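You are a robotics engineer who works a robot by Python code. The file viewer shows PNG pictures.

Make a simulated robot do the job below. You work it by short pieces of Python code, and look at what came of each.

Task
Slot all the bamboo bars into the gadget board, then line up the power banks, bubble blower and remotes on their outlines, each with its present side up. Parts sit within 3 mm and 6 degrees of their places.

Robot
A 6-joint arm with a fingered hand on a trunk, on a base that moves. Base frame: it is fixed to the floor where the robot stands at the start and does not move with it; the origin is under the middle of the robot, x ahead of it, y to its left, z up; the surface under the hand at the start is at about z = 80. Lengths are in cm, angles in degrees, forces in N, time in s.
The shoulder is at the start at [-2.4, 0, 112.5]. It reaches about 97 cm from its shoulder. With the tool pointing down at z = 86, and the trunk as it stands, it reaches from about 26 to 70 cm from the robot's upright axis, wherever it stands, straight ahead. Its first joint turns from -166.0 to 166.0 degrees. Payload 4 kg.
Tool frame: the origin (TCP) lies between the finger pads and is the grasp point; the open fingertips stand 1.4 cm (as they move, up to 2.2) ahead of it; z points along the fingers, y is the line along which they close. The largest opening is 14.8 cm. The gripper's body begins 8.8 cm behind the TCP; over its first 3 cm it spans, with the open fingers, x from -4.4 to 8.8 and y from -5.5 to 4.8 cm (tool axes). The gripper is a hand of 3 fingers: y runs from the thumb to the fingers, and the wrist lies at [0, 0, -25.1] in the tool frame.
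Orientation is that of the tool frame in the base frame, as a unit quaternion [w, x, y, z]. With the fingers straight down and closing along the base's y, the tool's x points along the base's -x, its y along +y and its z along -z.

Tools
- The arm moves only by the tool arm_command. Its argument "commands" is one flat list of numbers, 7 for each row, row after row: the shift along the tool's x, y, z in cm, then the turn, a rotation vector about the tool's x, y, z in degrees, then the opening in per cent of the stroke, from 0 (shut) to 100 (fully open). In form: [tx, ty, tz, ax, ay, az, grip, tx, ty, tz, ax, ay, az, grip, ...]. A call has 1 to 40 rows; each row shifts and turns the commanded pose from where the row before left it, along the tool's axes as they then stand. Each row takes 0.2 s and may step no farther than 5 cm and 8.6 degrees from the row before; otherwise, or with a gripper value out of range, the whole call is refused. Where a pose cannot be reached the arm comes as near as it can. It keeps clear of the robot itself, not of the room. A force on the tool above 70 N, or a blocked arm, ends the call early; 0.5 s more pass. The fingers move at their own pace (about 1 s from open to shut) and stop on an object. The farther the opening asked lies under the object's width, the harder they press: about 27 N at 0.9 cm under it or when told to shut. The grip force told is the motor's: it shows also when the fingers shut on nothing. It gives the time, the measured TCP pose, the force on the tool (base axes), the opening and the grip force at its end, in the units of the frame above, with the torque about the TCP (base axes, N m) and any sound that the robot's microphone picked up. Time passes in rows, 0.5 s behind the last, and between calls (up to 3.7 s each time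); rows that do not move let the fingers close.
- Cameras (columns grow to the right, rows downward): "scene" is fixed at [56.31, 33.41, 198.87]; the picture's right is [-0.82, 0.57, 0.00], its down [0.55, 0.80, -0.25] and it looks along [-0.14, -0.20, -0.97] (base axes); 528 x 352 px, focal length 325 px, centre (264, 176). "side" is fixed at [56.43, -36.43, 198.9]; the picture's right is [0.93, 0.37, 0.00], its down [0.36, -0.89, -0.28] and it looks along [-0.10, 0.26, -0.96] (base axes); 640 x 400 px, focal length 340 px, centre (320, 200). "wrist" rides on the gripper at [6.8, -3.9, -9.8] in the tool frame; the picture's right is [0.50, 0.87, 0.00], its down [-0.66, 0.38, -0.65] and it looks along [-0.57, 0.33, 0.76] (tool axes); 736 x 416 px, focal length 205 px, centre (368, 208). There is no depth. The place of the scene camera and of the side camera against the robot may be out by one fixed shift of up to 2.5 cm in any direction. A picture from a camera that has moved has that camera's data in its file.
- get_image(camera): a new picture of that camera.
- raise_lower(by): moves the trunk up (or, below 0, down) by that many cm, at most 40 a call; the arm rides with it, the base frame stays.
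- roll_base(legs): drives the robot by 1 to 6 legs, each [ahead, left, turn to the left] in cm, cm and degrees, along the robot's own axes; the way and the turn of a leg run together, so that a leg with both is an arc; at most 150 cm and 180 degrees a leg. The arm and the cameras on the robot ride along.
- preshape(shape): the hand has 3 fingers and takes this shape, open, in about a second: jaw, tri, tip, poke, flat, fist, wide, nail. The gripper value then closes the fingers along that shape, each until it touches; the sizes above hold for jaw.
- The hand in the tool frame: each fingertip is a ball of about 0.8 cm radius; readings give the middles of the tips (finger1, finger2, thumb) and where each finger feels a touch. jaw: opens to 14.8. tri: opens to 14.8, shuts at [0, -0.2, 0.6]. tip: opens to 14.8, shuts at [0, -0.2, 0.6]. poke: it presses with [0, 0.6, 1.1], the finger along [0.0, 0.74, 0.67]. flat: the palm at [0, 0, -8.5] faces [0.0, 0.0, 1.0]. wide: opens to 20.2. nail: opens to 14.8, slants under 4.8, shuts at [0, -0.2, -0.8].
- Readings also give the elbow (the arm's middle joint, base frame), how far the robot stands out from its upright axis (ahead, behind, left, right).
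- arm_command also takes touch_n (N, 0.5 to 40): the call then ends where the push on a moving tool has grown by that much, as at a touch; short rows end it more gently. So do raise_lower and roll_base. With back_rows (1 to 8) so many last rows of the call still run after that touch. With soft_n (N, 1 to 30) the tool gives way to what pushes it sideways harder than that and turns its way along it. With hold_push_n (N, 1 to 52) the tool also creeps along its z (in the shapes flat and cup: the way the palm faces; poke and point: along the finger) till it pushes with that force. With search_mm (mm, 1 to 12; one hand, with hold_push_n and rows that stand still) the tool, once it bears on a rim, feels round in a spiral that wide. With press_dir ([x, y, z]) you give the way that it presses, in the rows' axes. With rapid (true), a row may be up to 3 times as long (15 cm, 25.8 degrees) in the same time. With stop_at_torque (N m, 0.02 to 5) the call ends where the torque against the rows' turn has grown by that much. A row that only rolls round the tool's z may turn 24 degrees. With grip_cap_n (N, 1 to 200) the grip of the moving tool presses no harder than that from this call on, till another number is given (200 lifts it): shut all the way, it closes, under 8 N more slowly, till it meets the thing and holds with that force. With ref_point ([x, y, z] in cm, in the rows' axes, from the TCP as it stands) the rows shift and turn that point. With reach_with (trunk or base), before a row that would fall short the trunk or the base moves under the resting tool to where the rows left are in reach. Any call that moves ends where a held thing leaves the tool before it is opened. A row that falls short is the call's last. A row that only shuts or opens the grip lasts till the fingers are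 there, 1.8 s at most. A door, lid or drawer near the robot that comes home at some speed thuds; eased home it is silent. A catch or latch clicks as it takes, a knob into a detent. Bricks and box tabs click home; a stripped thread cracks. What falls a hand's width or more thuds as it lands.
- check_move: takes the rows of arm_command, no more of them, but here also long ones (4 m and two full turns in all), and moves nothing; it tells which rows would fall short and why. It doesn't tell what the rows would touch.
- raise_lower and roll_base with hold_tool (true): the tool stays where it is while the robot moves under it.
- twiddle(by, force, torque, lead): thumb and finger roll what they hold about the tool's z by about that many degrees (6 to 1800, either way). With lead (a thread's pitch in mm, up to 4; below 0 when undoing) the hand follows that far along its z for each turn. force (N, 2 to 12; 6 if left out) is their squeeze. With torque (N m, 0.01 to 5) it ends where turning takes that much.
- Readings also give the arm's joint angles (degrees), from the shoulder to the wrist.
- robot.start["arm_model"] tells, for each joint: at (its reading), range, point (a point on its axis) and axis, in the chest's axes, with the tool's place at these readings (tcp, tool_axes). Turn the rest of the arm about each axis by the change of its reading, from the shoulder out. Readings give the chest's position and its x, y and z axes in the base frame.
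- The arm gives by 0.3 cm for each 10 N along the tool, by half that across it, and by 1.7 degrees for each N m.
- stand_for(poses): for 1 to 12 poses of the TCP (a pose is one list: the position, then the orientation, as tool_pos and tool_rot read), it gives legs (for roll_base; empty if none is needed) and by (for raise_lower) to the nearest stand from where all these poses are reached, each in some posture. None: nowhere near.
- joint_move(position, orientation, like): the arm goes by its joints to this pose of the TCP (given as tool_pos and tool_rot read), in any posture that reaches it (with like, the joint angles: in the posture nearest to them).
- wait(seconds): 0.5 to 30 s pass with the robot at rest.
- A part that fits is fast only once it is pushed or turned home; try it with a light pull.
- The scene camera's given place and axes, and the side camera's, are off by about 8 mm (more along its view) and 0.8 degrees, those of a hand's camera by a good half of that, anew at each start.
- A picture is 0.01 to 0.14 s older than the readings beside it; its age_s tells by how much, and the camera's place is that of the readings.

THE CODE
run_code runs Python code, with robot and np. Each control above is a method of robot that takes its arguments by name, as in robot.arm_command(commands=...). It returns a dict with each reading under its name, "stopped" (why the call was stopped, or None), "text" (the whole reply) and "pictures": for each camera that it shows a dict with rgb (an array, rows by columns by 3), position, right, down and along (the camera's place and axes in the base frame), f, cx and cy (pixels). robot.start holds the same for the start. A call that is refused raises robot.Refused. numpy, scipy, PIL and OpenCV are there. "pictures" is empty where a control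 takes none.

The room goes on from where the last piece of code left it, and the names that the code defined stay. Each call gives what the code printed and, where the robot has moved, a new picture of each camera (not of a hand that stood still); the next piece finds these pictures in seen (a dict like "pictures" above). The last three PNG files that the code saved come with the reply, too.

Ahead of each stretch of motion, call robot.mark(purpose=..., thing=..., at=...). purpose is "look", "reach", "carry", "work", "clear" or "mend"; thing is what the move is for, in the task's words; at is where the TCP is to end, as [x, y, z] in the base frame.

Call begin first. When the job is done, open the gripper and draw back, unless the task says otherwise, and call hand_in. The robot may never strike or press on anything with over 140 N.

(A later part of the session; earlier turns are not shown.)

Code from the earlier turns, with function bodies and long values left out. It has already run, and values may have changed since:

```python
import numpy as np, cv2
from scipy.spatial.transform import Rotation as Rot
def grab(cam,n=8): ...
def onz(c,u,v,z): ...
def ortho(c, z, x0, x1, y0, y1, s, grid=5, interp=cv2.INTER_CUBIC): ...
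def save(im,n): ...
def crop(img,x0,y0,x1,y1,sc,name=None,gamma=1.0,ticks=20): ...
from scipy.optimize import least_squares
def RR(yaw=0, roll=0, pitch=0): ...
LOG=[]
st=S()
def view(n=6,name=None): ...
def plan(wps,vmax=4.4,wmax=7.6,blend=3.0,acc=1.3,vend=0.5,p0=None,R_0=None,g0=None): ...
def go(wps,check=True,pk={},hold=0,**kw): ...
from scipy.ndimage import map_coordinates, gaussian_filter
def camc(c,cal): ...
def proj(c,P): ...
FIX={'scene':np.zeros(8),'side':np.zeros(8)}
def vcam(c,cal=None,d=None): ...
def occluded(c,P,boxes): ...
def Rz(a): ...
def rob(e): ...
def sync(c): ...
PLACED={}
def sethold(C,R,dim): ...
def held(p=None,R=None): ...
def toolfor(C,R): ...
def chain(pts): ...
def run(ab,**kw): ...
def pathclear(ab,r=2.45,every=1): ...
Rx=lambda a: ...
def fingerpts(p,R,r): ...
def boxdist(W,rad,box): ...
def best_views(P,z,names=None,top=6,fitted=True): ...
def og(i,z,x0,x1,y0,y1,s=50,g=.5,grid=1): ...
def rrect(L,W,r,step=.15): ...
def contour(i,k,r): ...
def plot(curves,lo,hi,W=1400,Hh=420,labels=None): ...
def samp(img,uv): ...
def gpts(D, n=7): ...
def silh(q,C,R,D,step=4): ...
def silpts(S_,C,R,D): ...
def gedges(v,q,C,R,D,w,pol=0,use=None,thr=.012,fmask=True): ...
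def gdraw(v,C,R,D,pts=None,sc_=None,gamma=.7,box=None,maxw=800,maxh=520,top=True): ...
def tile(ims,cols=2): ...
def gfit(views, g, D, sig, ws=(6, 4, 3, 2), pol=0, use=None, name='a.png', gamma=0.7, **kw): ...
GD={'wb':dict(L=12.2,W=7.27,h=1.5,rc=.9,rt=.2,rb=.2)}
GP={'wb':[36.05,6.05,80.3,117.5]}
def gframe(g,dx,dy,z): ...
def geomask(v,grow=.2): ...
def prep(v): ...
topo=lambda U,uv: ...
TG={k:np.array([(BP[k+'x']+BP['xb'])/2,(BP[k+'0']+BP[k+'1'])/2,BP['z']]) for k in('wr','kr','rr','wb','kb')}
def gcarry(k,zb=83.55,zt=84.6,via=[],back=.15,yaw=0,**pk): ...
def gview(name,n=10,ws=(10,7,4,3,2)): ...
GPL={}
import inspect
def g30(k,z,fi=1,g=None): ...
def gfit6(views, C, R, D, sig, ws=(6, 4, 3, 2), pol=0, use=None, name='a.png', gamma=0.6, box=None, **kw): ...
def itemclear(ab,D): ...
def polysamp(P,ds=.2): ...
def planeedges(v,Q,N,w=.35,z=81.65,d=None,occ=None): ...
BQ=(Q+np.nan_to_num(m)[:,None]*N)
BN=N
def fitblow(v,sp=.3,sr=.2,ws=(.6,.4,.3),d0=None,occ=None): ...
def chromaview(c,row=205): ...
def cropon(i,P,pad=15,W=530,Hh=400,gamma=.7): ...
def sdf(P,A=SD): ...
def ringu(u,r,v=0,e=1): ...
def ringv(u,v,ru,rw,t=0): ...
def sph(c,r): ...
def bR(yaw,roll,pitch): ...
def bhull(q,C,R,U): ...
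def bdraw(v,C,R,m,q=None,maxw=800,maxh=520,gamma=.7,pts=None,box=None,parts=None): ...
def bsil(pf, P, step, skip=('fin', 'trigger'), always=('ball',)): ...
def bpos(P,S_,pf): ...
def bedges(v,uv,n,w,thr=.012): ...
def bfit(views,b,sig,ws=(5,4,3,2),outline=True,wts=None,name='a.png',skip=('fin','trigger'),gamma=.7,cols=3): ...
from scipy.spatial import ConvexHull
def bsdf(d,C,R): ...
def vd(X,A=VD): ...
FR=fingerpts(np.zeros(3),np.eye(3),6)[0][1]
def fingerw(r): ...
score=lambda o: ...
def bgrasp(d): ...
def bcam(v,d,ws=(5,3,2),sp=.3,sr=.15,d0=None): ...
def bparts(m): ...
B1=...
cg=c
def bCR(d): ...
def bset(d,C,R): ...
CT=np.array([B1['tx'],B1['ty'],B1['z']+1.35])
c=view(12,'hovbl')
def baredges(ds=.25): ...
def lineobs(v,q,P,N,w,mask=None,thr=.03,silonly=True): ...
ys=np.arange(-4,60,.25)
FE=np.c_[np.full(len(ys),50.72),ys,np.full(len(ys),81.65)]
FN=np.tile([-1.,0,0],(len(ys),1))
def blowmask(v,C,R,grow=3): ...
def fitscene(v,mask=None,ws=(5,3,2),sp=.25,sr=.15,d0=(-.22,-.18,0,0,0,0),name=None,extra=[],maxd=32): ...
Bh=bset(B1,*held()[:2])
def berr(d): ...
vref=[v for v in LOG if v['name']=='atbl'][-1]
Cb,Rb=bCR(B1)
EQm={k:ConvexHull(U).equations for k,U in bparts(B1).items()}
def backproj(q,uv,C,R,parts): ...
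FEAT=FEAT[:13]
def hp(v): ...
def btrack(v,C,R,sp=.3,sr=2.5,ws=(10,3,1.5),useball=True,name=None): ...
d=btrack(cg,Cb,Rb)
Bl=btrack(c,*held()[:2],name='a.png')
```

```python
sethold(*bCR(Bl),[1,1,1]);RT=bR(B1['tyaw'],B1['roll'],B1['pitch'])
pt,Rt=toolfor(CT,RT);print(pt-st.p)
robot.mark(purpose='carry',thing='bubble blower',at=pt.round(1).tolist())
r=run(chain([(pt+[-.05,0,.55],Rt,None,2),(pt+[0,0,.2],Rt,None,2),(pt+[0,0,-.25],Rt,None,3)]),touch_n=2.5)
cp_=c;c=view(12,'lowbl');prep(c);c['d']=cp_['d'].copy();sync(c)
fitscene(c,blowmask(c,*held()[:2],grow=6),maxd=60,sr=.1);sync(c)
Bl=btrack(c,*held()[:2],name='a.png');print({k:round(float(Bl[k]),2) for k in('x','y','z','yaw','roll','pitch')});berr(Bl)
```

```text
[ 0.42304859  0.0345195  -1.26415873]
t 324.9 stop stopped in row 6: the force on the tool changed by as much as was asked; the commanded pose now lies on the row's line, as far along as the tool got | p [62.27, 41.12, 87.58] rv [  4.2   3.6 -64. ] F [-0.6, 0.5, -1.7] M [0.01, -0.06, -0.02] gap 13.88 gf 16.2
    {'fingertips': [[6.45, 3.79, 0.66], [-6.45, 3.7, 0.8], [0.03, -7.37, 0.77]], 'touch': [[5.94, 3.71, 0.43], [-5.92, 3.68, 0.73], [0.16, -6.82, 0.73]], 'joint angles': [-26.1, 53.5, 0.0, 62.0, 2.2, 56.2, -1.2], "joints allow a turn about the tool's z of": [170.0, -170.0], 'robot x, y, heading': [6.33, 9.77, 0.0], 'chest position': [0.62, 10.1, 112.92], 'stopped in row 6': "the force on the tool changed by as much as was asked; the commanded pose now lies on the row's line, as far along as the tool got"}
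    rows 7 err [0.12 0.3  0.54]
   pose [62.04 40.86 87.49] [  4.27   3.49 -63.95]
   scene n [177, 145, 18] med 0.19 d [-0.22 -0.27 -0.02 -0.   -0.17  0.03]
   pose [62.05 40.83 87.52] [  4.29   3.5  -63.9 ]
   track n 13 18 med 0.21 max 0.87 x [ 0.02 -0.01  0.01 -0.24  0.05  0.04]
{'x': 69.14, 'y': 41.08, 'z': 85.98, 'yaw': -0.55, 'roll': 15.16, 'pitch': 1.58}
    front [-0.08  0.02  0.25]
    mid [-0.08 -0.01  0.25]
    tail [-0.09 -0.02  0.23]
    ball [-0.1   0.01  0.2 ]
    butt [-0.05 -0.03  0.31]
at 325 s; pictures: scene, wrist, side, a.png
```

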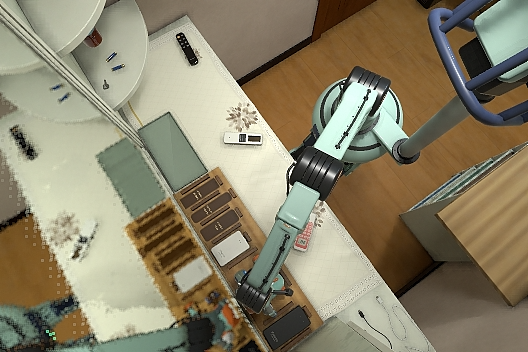

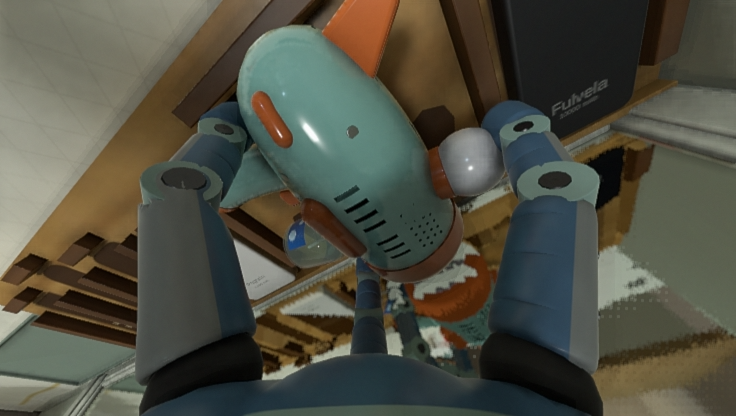

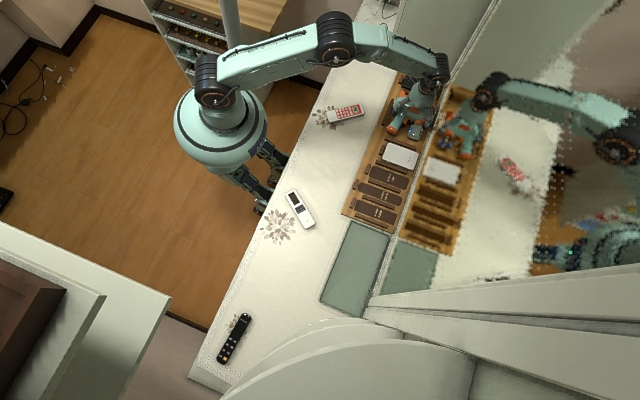

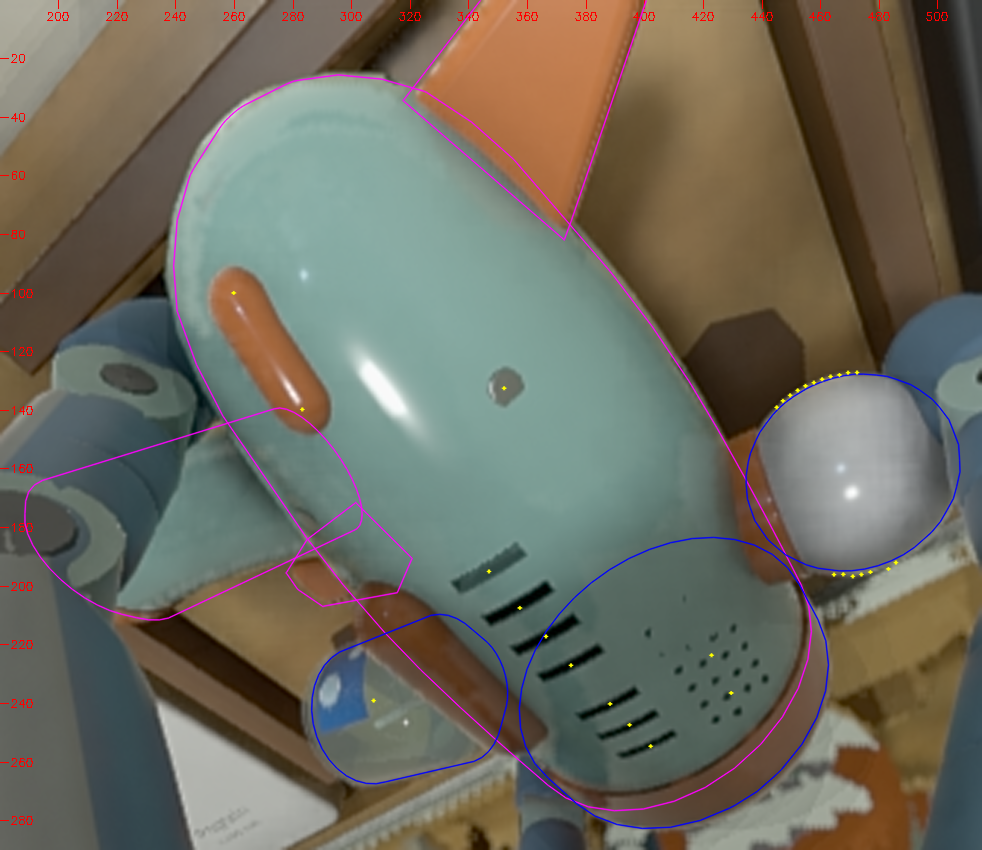

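```python
p1=st.p+[.08,0,-.1]
robot.mark(purpose='clear',thing='bubble blower',at=p1.round(1).tolist())
Ch,Rh,_=held()
r=run(chain([(p1,None,80,1),(None,None,92,1),(None,None,100,1)]))
cp_=c;c=view(12,'relbl');prep(c);c['d']=cp_['d'].copy();sync(c)
fitscene(c,blowmask(c,Ch,Rh,grow=8),maxd=60,sr=.1);sync(c)
Bl=btrack(c,Ch,Rh,name='a.png');print({k:round(float(Bl[k]),2) for k in('x','y','z','yaw','roll','pitch')});berr(Bl)
fb,nm=bsdf(B1,*bCR(Bl))
for h in(0,.6,1.2,2):
    print(h,[(round(float((fb(F_)[0].min(1)-FR).min()),2),nm[fb(F_)[0].min(0).argmin()]) for F_ in (st.p+[0,0,h]+fingerw(8.2)@st.R.T)])
```

```text
t 326.3 stop None | p [62.31, 41.01, 87.41] rv [  4.3   3.7 -64. ] F [0.2, -0.2, 1.1] M [0.01, -0.01, 0.02] gap 14.71 gf 0.0
    {'mean force': [-0.58, -0.14, 0.48], 'fingertips': [[6.79, 3.92, 0.69], [-6.76, 3.86, 0.83], [0.02, -7.68, 0.81]], 'touch': [[5.96, 3.79, -0.15], None, None], 'joint angles': [-26.0, 53.7, 0.0, 61.8, 2.2, 56.1, -1.4], "joints allow a turn about the tool's z of": [170.0, -170.0], 'robot x, y, heading': [6.33, 9.77, 0.0], 'chest position': [0.6, 10.1, 112.92]}
    rows 3 err [ 0.18  0.18 -0.01]
   pose [62.09 40.77 87.45] [  4.38   3.56 -63.92]
   scene n [160, 140, 16] med 0.22 d [-0.19 -0.23 -0.05 -0.03 -0.19  0.09]
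   pose [62.12 40.81 87.42] [  4.36   3.53 -63.86]
   track n 13 19 med 0.21 max 0.8 x [ 0.01 -0.05 -0.02  0.07 -0.87 -0.23]
{'x': 69.14, 'y': 41.0, 'z': 86.08, 'yaw': -0.81, 'roll': 15.48, 'pitch': 0.67}
    front [-0.09 -0.05  0.35]
    mid [-0.09 -0.04  0.22]
    tail [-0.1  -0.03  0.09]
    ball [-0.11 -0.04  0.24]
    butt [-0.06 -0.04  0.16]
0 [(-0.04, 'ball'), (0.44, 'ring'), (0.67, 'body')]
0.6 [(0.16, 'ball'), (0.54, 'ring'), (0.76, 'body')]
1.2 [(0.36, 'ball'), (0.64, 'ring'), (0.89, 'body')]
2 [(0.71, 'ball'), (0.86, 'ring'), (1.15, 'body')]
at 326 s; pictures: scene, wrist, side, a.png
```

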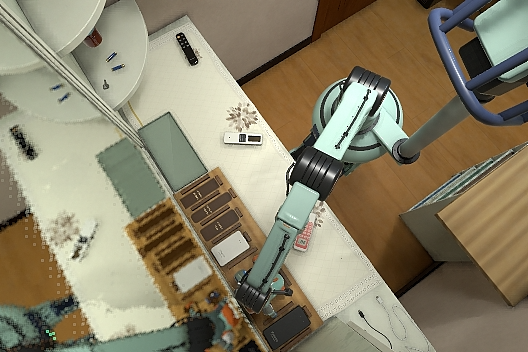

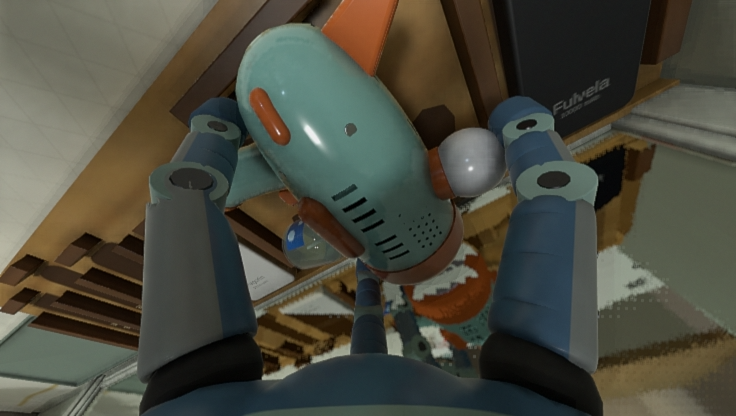

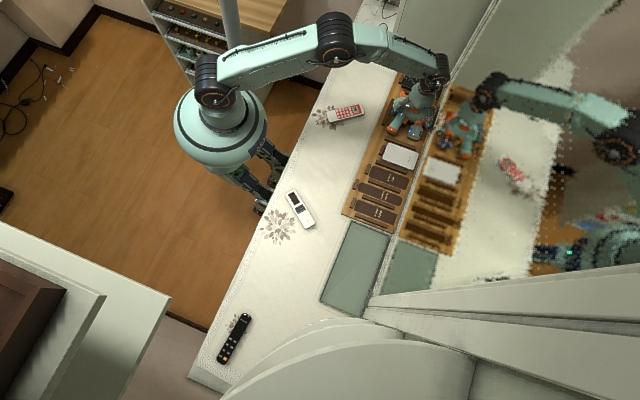

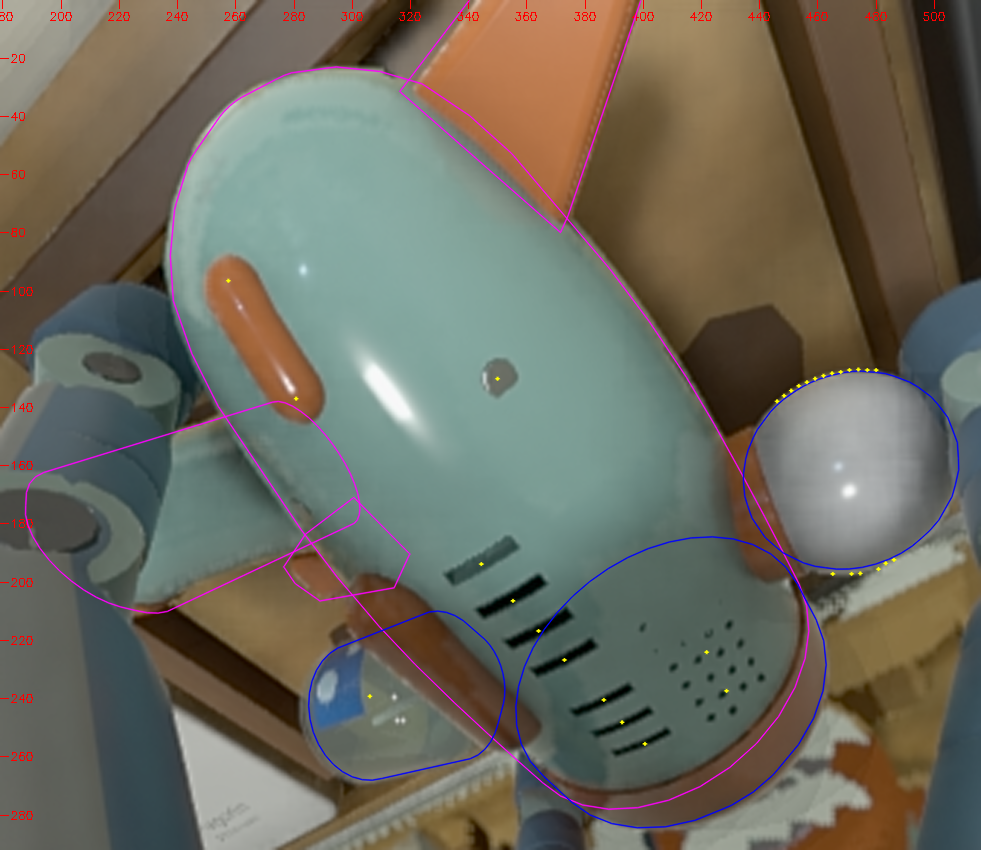

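```python
BLP=Bl;GPL['bl']=(np.array([61.6,41.1,85.7]),np.eye(3),np.array([15.4,8,8.2]))
ims=[]
for k,L,W in(('rr',14.5,5),('kr',16.45,3.8),('wr',15,4.4)):
    x,y=TG[k][:2]
    for sgn in(-1,1):
        xe=x+sgn*L/2;bv=best_views([(xe-1.3,y-W/2-.3),(xe+1.3,y-W/2-.3),(xe+1.3,y+W/2+.3),(xe-1.3,y+W/2+.3)],81.65,top=40)
        bv=[b for b in bv if not occluded(vcam(LOG[b[1]]),np.array([[xe,y,81.7],[xe,y+W/2,81.7],[xe,y-W/2,81.7],[xe-sgn,y+W/2,81.7],[xe-sgn,y-W/2,81.7]]),LOG[b[1]].get('occ',[])).any()][:2]
        print(k,sgn,bv)
        for b in bv:
            im=og(b[1],81.65,xe-2,xe+2,y-3.3,y+3.3,60,g=.6,grid=0)
            ims.append(im if sgn>0 else im[::-1,::-1].copy())
save(tile(ims,4),'a.png')
S={k:grab(k,16) for k in('scene','side')};QS={k:camc(S[k],FIX[k]) for k in S};ims=[]
for k in S:
    q=dict(QS[k]);q['rgb']=255*(np.clip(S[k]['rgb'],0,255)/255)**1.1
    for x,y in((38,33.3),(37,-8.8),(34.2,-56)): ims.append(ortho(q,82.3,x-10,x+10,y-10,y+10,26,grid=2))
save(tile(ims,3),'b.png')
```

```text
rr -1 [(6108, 23, 'ins2', np.float64(0.0)), (5211, 22, 'overs2', np.float64(0.0))]
rr 1 [(4075, 101, 'int2', np.float64(0.0)), (3993, 100, 'int2', np.float64(0.0))]
kr -1 [(1980, 21, 'gripL3', np.float64(0.0)), (1863, 20, 'overL3', np.float64(0.0))]
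kr 1 [(3164, 6, 'gripL1b', np.float64(0.0)), (2908, 7, 'liftL1', np.float64(0.0))]
wr -1 [(6075, 19, 'rel1', np.float64(0.0)), (6065, 18, 'ins1', np.float64(0.0))]
wr 1 [(2470, 12, 'overL2', np.float64(0.0)), (2320, 13, 'gripL2', np.float64(0.0))]
at 326 s; pictures: a.png, b.png
```

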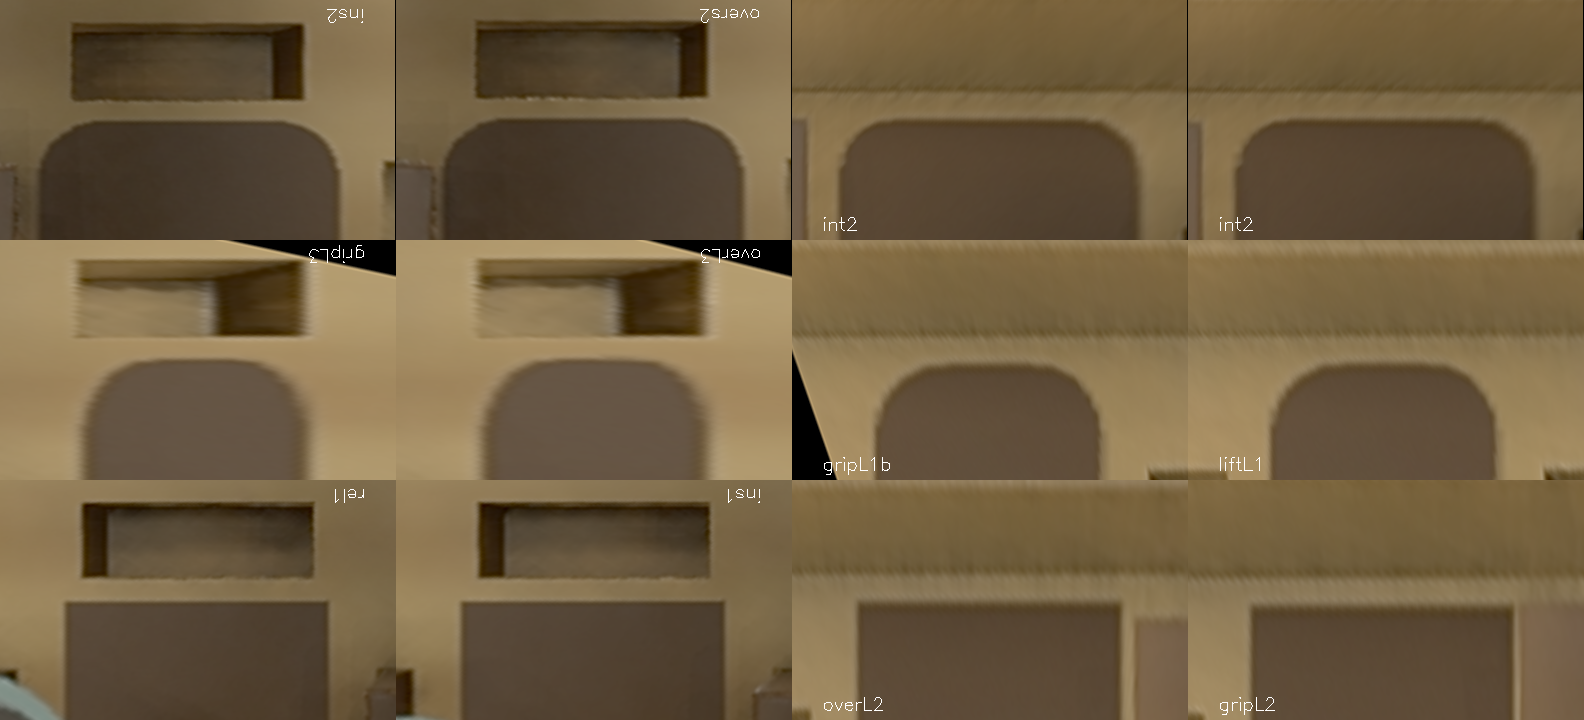

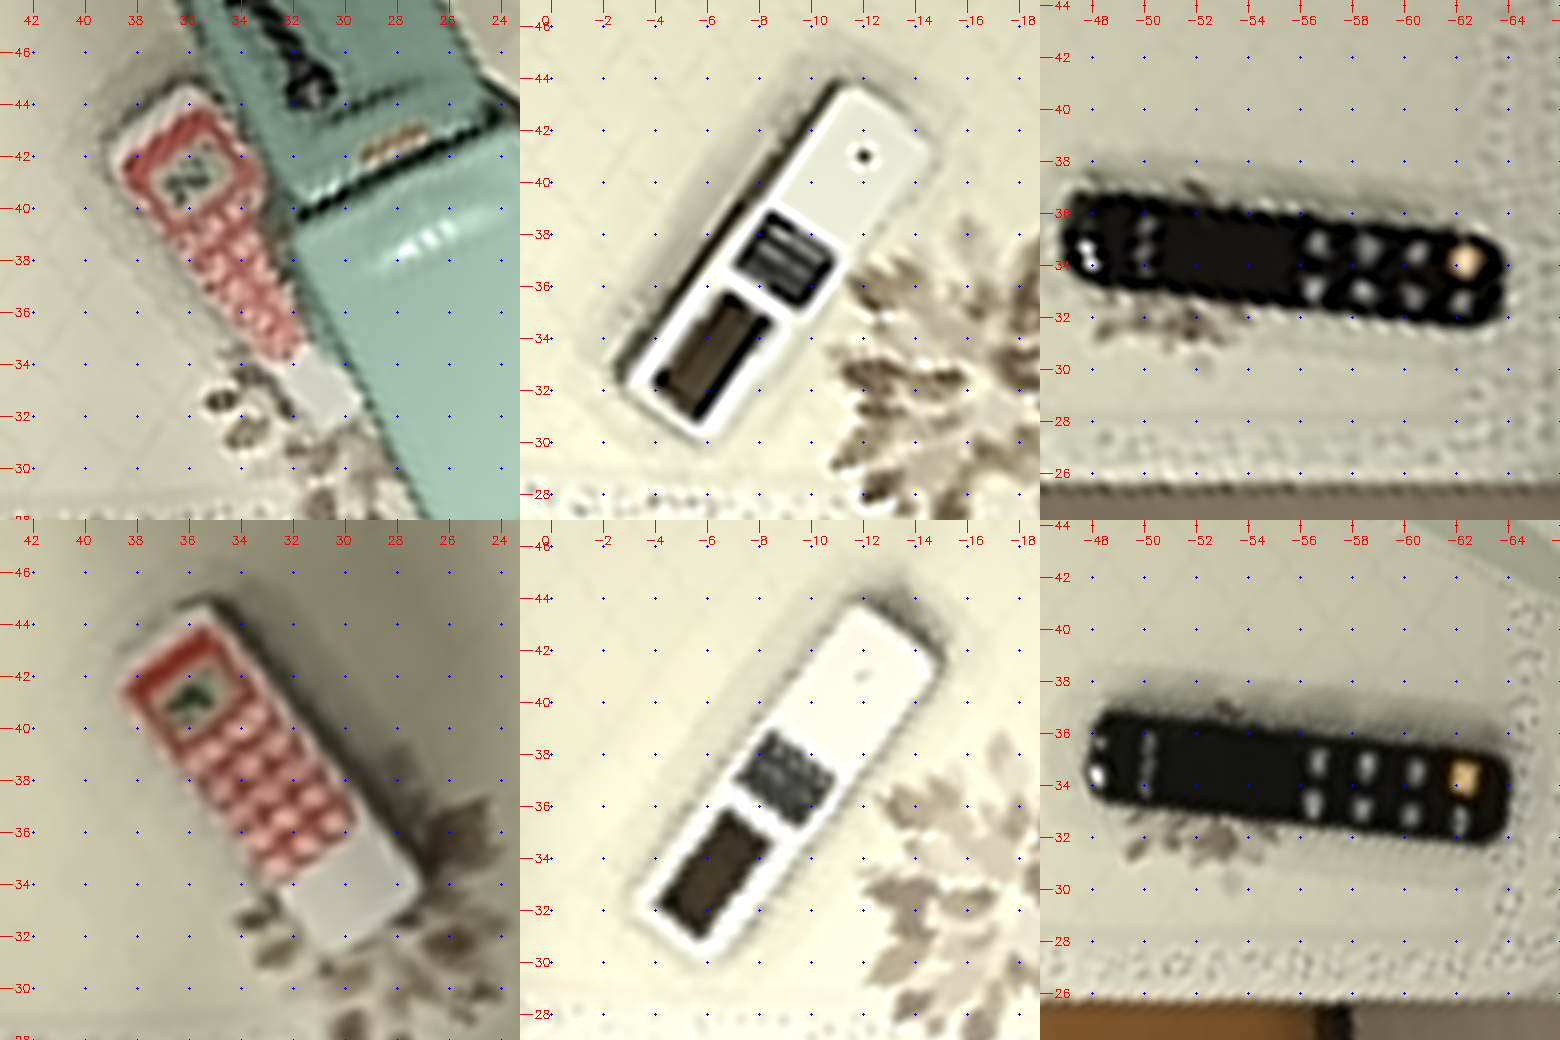

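```python
GD['rr']=dict(L=14.5,W=5.0,h=2.0,rc=1.0,rt=.4,rb=.5);GD['wr']=dict(L=15,W=4.4,h=2.0,rc=.3,rt=.2,rb=.3);GD['kr']=dict(L=16.45,W=3.8,h=1.8,rc=1.1,rt=.3,rb=.5)
GP['rr']=[38.0,33.0,80.2,-143];GP['wr']=[37,-8.9,80.2,-37];GP['kr']=[34.3,-55.9,80.2,83.5]
ims=[]
for k in('rr','wr','kr'):
    g=GP[k];D=GD[k];P_=[gframe(g,a*D['L']/2,b*D['W']/2,0)[:2] for a,b in((1,1),(1,-1),(-1,-1),(-1,1))]
    bv=best_views(P_,82,top=4,fitted=False);print(k,bv)
    for b in bv:
        im=gdraw(LOG[b[1]],np.array(g[:3]),Rz(g[3]),D,maxw=400,maxh=330,gamma=.8);cv2.putText(im,'%d'%b[1],(30,im.shape[0]-10),0,.6,(255,0,255),1);ims.append(im)
save(tile(ims,4),'a.png')
```

```text
rr [(1950, 130, 'lowkb', np.float64(0.04)), (1713, 126, 'atkb', np.float64(0.17)), (1584, 127, 'gripkb', np.float64(0.19)), (1574, 125, 'overkb', np.float64(0.18))]
wr [(3538, 1, 'afterbase', np.float64(0.0)), (2275, 105, 'overt1', np.float64(0.08)), (2231, 87, 'flip10', np.float64(0.0)), (2205, 106, 'int1', np.float64(0.1))]
kr [(594, 134, 'gripbl', np.float64(0.37)), (397, 45, 'int0', np.float64(0.0)), (299, 44, 'int0', np.float64(0.0)), (269, 122, 'hovwb2', np.float64(0.0))]
at 326 s; pictures: a.png
```

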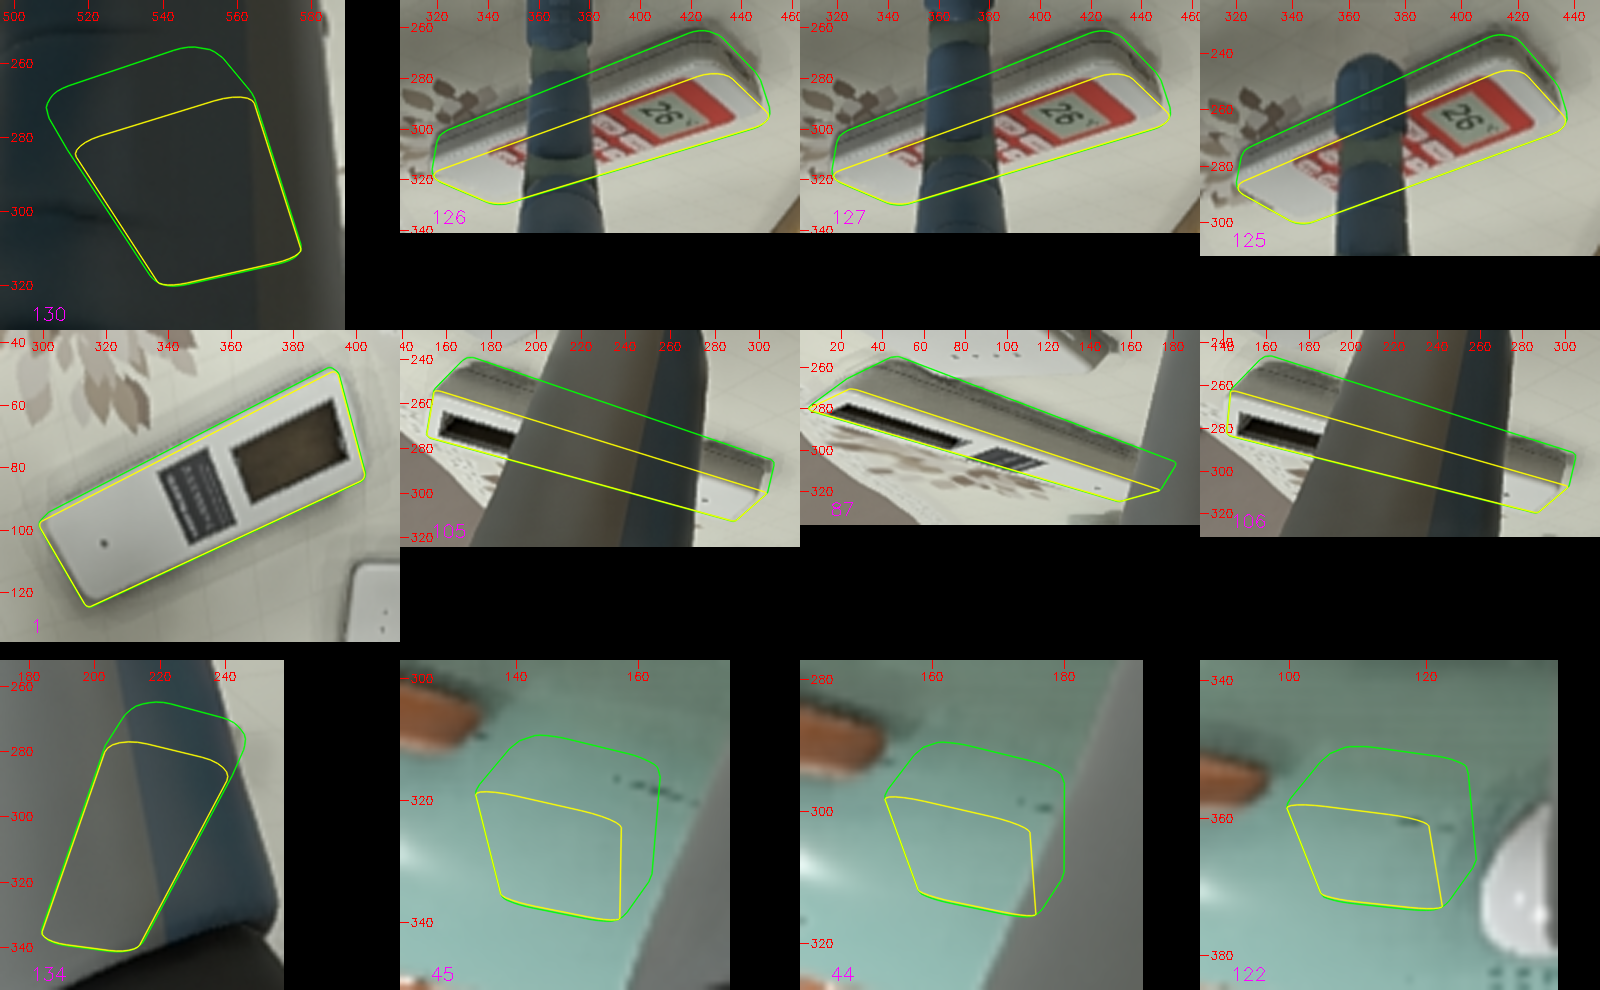

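```python
def gdef(k,z,psi,g=None,dx=0):
    # across-the-width grasp; psi: hand yaw when the thing lies at yaw 0
    g=GP[k] if g is None else g;D=GD[k];r=(D['W']+1.2)/1.5
    angs=(np.array([150,30,-90])+psi)%360;side=[1 if abs(a-90)<1 else -1 for a in angs if min(abs(a-90),abs(a-270))<1][0]
    return gframe(g,dx,-side*(r-D['W']/2-.6),z),RR(g[3]+psi),r
p,R,r_=gdef('rr',85.4,60);print(p,r_)
wps=[(st.p+[0,.2,1.2],None,100),(st.p+[-.3,.15,5.2],None,100),([48,37.5,92.3],RR(-75),80),(p+[0,0,2.2],R,62),(p,R,62)]
pk=dict(blend=2,vmax=4.2)
ab=plan(wps,**pk);print(len(ab),pathclear(ab))
print([round(float(min((fb(F_)[0].min(1)-FR).min() for F_ in (p_+fingerw(min(8.2,.8+.074*g_))@R_.T))),2) for p_,R_,g_ in ab])
robot.mark(purpose='reach',thing='red remote',at=[round(p[0],1),round(p[1],1),82.3])
go(wps,pk=pk,hold=1)
c=view(12,'overrr');prep(c);c['d']=np.array([-.28,-.2,0,0,0,0.]);sync(c)
save(crop(c['rgb'],0,0,736,416,2,gamma=.8),'b.png')
save(gdraw(c,np.array(GP['rr'][:3]),Rz(GP['rr'][3]),GD['rr'],maxw=1400,maxh=900,gamma=1),'a.png')
```

```text
[37.37812448 33.82525669 85.4       ] 4.133333333333334
12 {'mirror': (1.1, 'hand', 0)}
[0.47, 1.19, 2.18, 2.67, 2.73, 2.85, 5.74, 7.77, 10.83, 12.61, 12.75, 12.61]
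t 329.3 stop None | p [37.54, 34.18, 85.57] rv [  0.1   0.1 -82.9] F [0.4, -0.4, -0.1] M [-0.03, 0.0, 0.0] gap 9.17 gf 0.1
    {'fingertips': [[4.58, 2.71, 0.62], [-4.59, 2.69, 0.57], [-0.03, -5.36, 0.57]], 'joint angles': [-35.2, 28.8, 0.0, 122.0, -10.7, 23.3, 37.8], "joints allow a turn about the tool's z of": [130.0, -210.0], 'robot x, y, heading': [6.33, 9.77, 0.0], 'chest position': [0.6, 10.1, 112.92]}
    rows 13 err [0.16 0.35 0.17] [0.16 0.01 0.06]
   pose [37.32 33.86 85.64] [ 6.000e-02  1.000e-01 -8.293e+01]
at 329 s; pictures: scene, wrist, side, b.png, a.png
```

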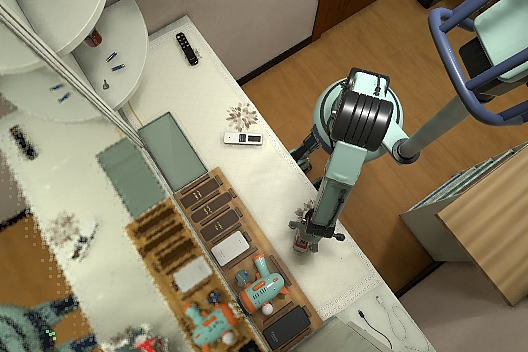

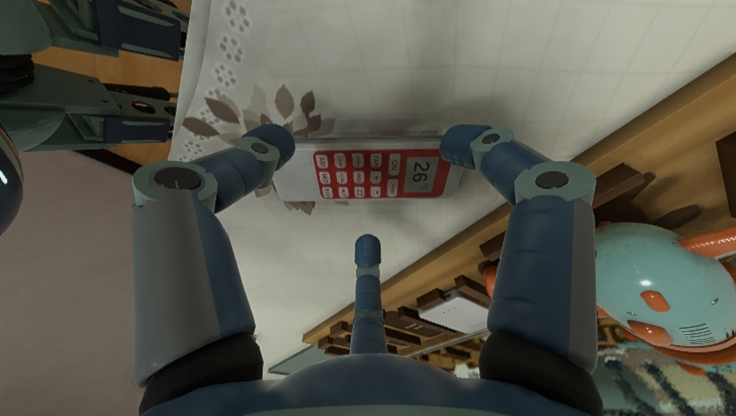

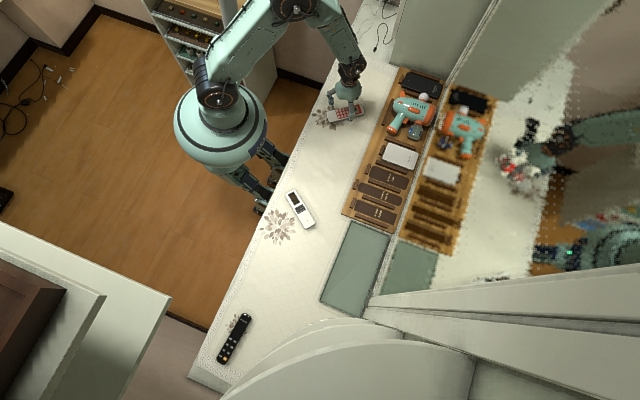

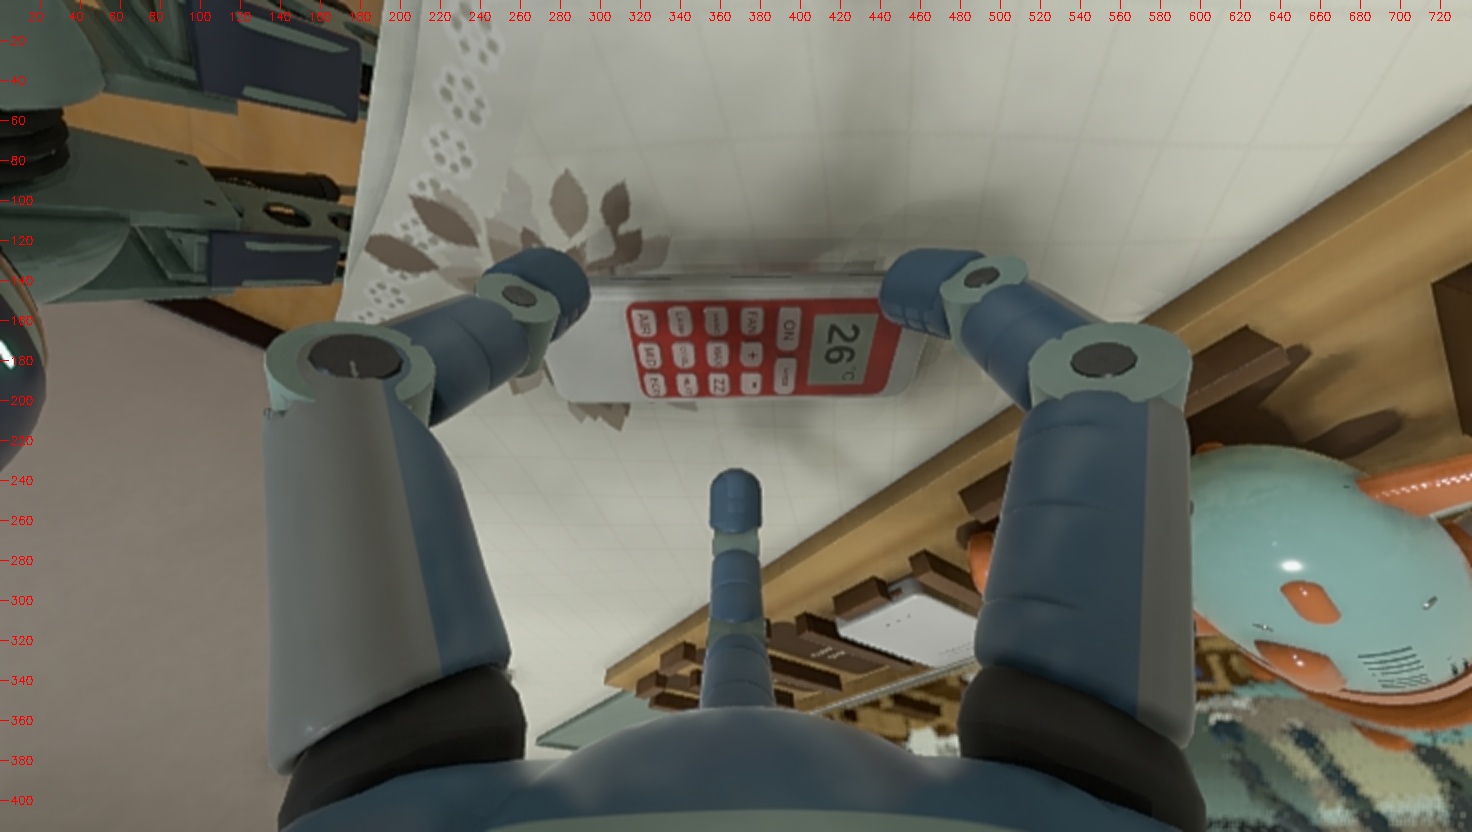

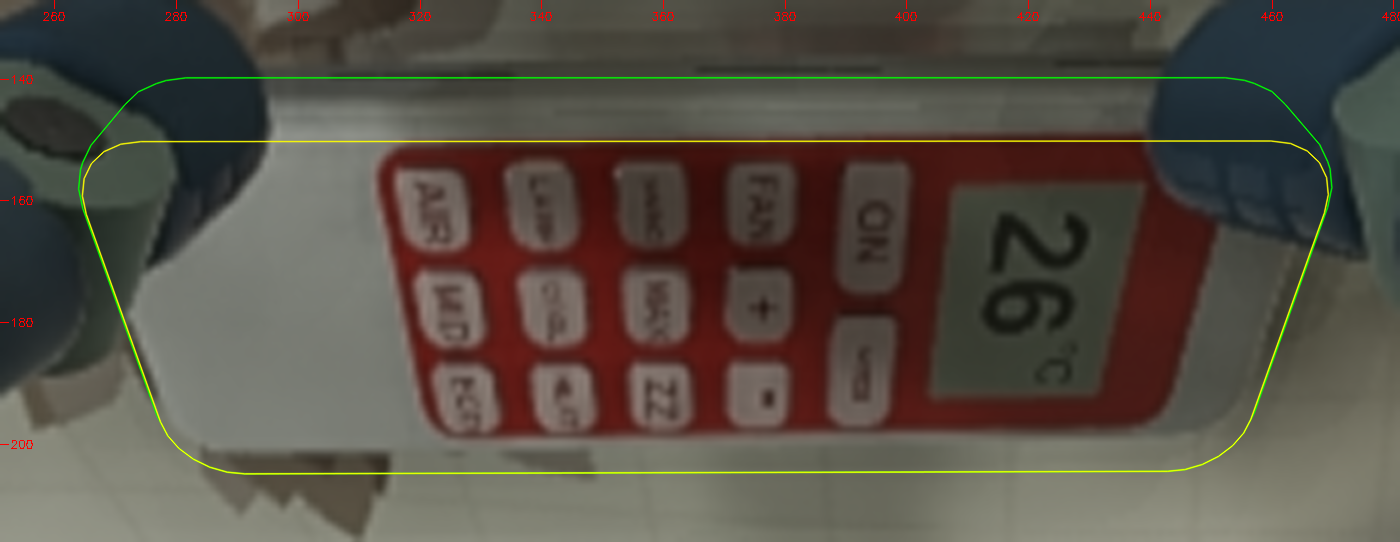

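```python
fitscene(c,blowmask(c,*bCR(BLP),grow=4),maxd=50,sr=.1,d0=(-.28,-.2,0,0,0,0));sync(c);crr=c
def redview(v):
    w=dict(v);L=gaussian_filter(np.asarray(v['rgb'],float),(.5,.5,0));ch=-(L[...,0]-L[...,1])/(L[...,0]+10)
    w['lg']=np.repeat(ch[...,None],3,2);w['fm']=geomask(v);return w
for i in(125,126,128): print(i,LOG[i]['name'],LOG[i]['d'].round(2))
for i in(125,128): fitscene(LOG[i],maxd=50,sr=.1,d0=(-.3,-.2,0,0,0,0),mask=np.r_[np.ones((416,1),bool)].repeat(736,1)&(np.arange(736)[None]<450))
DP=dict(L=9.6,W=4.1,h=.02,rc=.5,rt=.005,rb=.005);gp=[*gframe([37.8,33.2,0,-142],-1.7,0,0)[:2],82.2,-142]
gp,DP=gfit([redview(v) for v in(c,LOG[125],LOG[128])],gp,DP,dict(x=.5,y=.5,z=.4,yaw=3,L=.8,W=.4,rc=.2),ws=(9,6,4,2,2),pol=1,name='a.png',thr=.03)
def locim(v,g,z,L=17,W=8,s=80,gam=.9):
    q=vcam(v);X,Y=np.meshgrid((np.arange(int(L*s))+.5)/s-L/2,W/2-(np.arange(int(W*s))+.5)/s);P=np.stack([X,Y,0*X],-1)@Rz(g[3]).T+[g[0],g[1],z];uv=proj(q,P)-.5
    im=cv2.remap(np.asarray(v['rgb'],np.float32),uv[...,0].astype(np.float32),uv[...,1].astype(np.float32),cv2.INTER_CUBIC);im=np.clip(im,0,255);im=(255*np.clip(im/np.percentile(im,99),0,1)**gam).astype(np.uint8).copy()
    for a in np.arange(-int(L/2),L/2):
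        cv2.putText(im,'%d'%a,(int((a+L/2)*s)-5,12),0,.4,(255,0,0),1)
        for b in np.arange(-int(W/2),W/2): cv2.circle(im,(int((a+L/2)*s),int((W/2-b)*s)),1,(0,0,255),-1)
    for b in np.arange(-int(W/2),W/2): cv2.putText(im,'%d'%b,(2,int((W/2-b)*s)+4),0,.4,(255,0,0),1)
    return im
g0=[*gframe(gp,1.7,0,0)[:2],80.2,gp[3]]
save(np.vstack([locim(c,g0,gp[2]-.1,W=7),locim(LOG[125],g0,gp[2]-.1,W=7)]),'b.png')
```

```text
scene n [118, 0, 29] med 0.39 d [-1.32 -0.43  0.5   0.17  0.09 -0.19]
   pose [36.29 33.63 86.14] [  0.14   0.29 -83.12]
125 overkb [-0.32 -0.22  0.01 -0.18  0.   -0.1 ]
126 atkb [-0.32 -0.22  0.    0.    0.    0.  ]
128 liftkb [-0.32 -0.22  0.    0.    0.    0.  ]
   scene n [35, 0, 46] med 0.27 d [-0.39 -0.25 -0.08  0.15 -0.19  0.09]
   scene n [15, 0, 41] med 0.02 d [-0.18 -0.26 -0.04 -0.    0.02  0.04]
  n [69, 31, 27] med [0.25, 0.49, 0.24] {'x': 38.61, 'y': 34.0, 'z': 81.96, 'yaw': -142.14, 'L': 9.81, 'W': 4.27, 'rc': 0.67}
at 329 s; pictures: a.png, b.png
```

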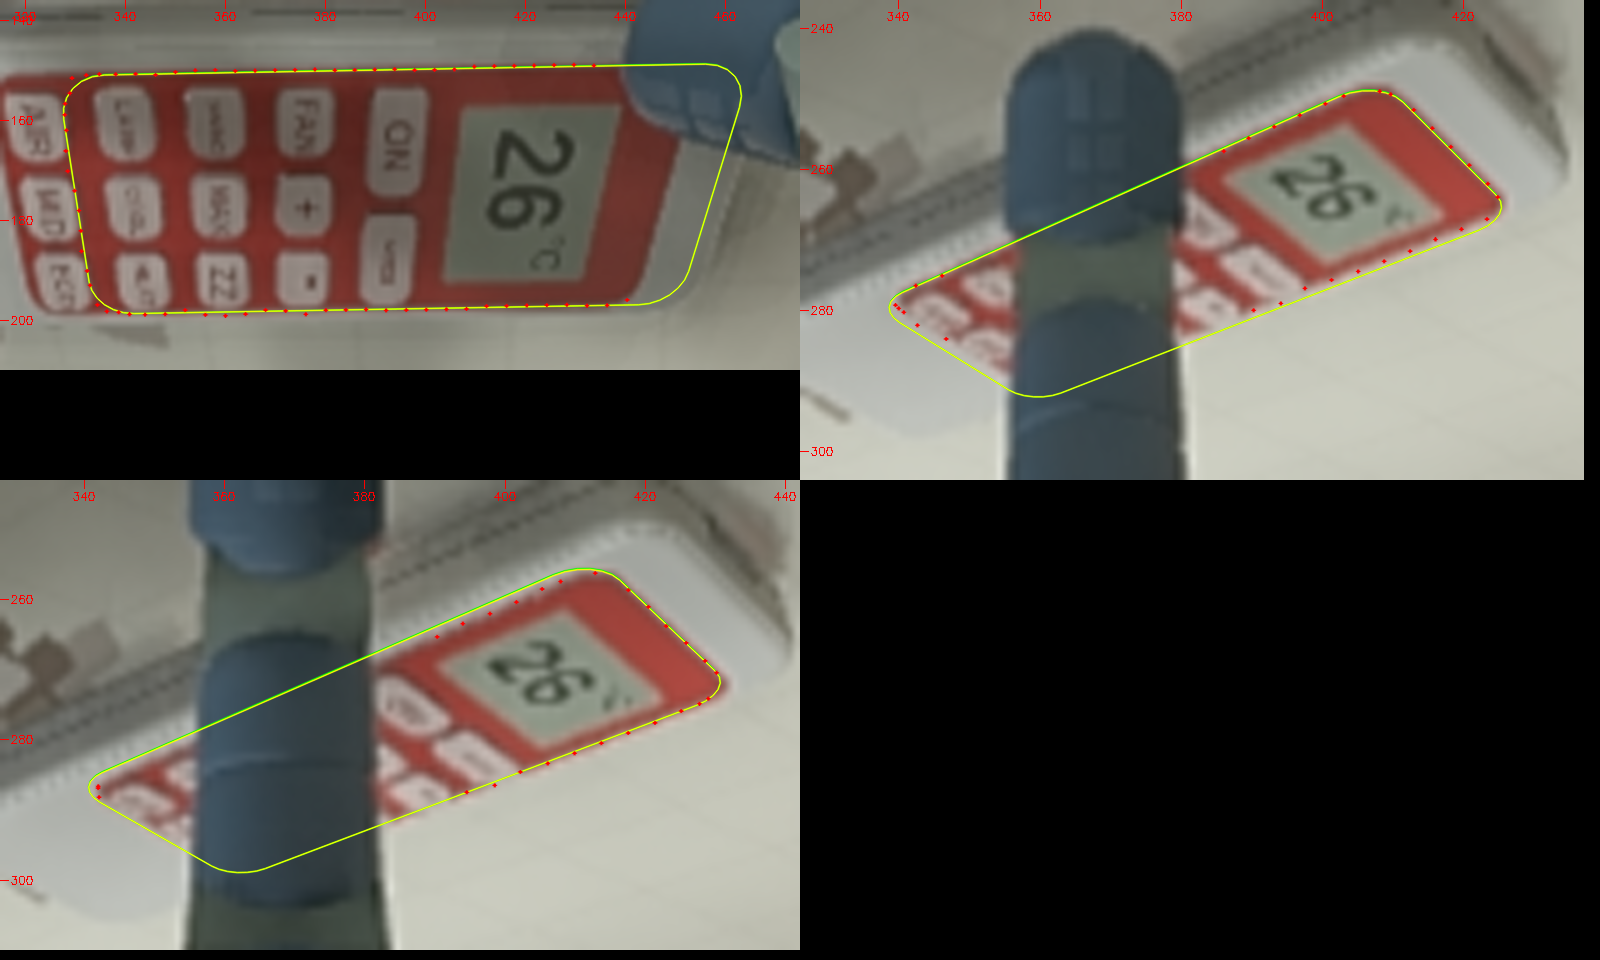

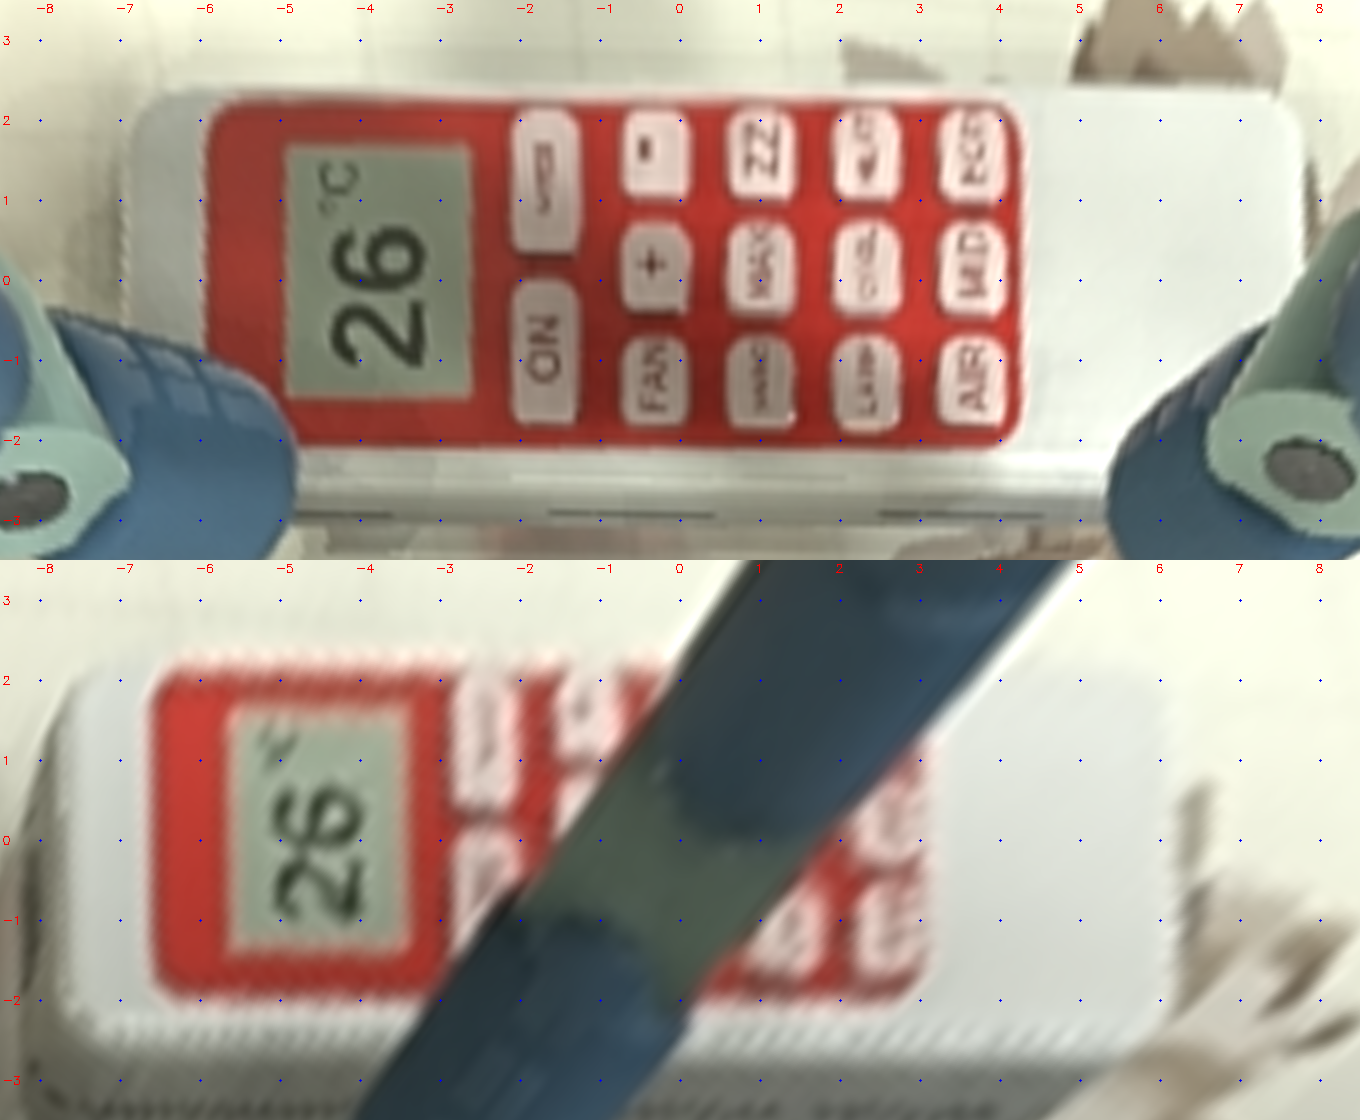

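```python
fitscene(c,blowmask(c,*bCR(BLP),grow=4),ws=(2,1.5),maxd=34,sp=.1,sr=.07,d0=(-.28,-.2,0,0,0,0),name='c.png');sync(c)
DP=dict(L=9.8,W=4.1,h=.02,rc=.6,rt=.005,rb=.005);gp=[38.9,34.0,82.0,-142]
gp,DP=gfit([redview(v) for v in(c,LOG[125],LOG[128])],gp,DP,dict(x=.5,y=.5,z=.4,yaw=3,L=.8,W=.4,rc=.2),ws=(5,4,2,2),pol=1,name='a.png',thr=.03)
g0=[*gframe(gp,1.4,0,0)[:2],80.2,gp[3]]
save(np.vstack([locim(c,g0,gp[2]-.1,W=7),locim(LOG[125],g0,gp[2]-.1,W=7)]),'b.png')
```

```text
scene n [40, 0, 20] med 0.29 d [-0.35 -0.21 -0.04  0.13 -0.01 -0.04]
   pose [37.26 33.85 85.6 ] [  0.17   0.19 -82.97]
  n [79, 28, 26] med [0.22, 0.37, 0.27] {'x': 38.69, 'y': 33.9, 'z': 81.89, 'yaw': -142.02, 'L': 9.74, 'W': 4.14, 'rc': 0.54}
at 329 s; pictures: c.png, a.png, b.png
```

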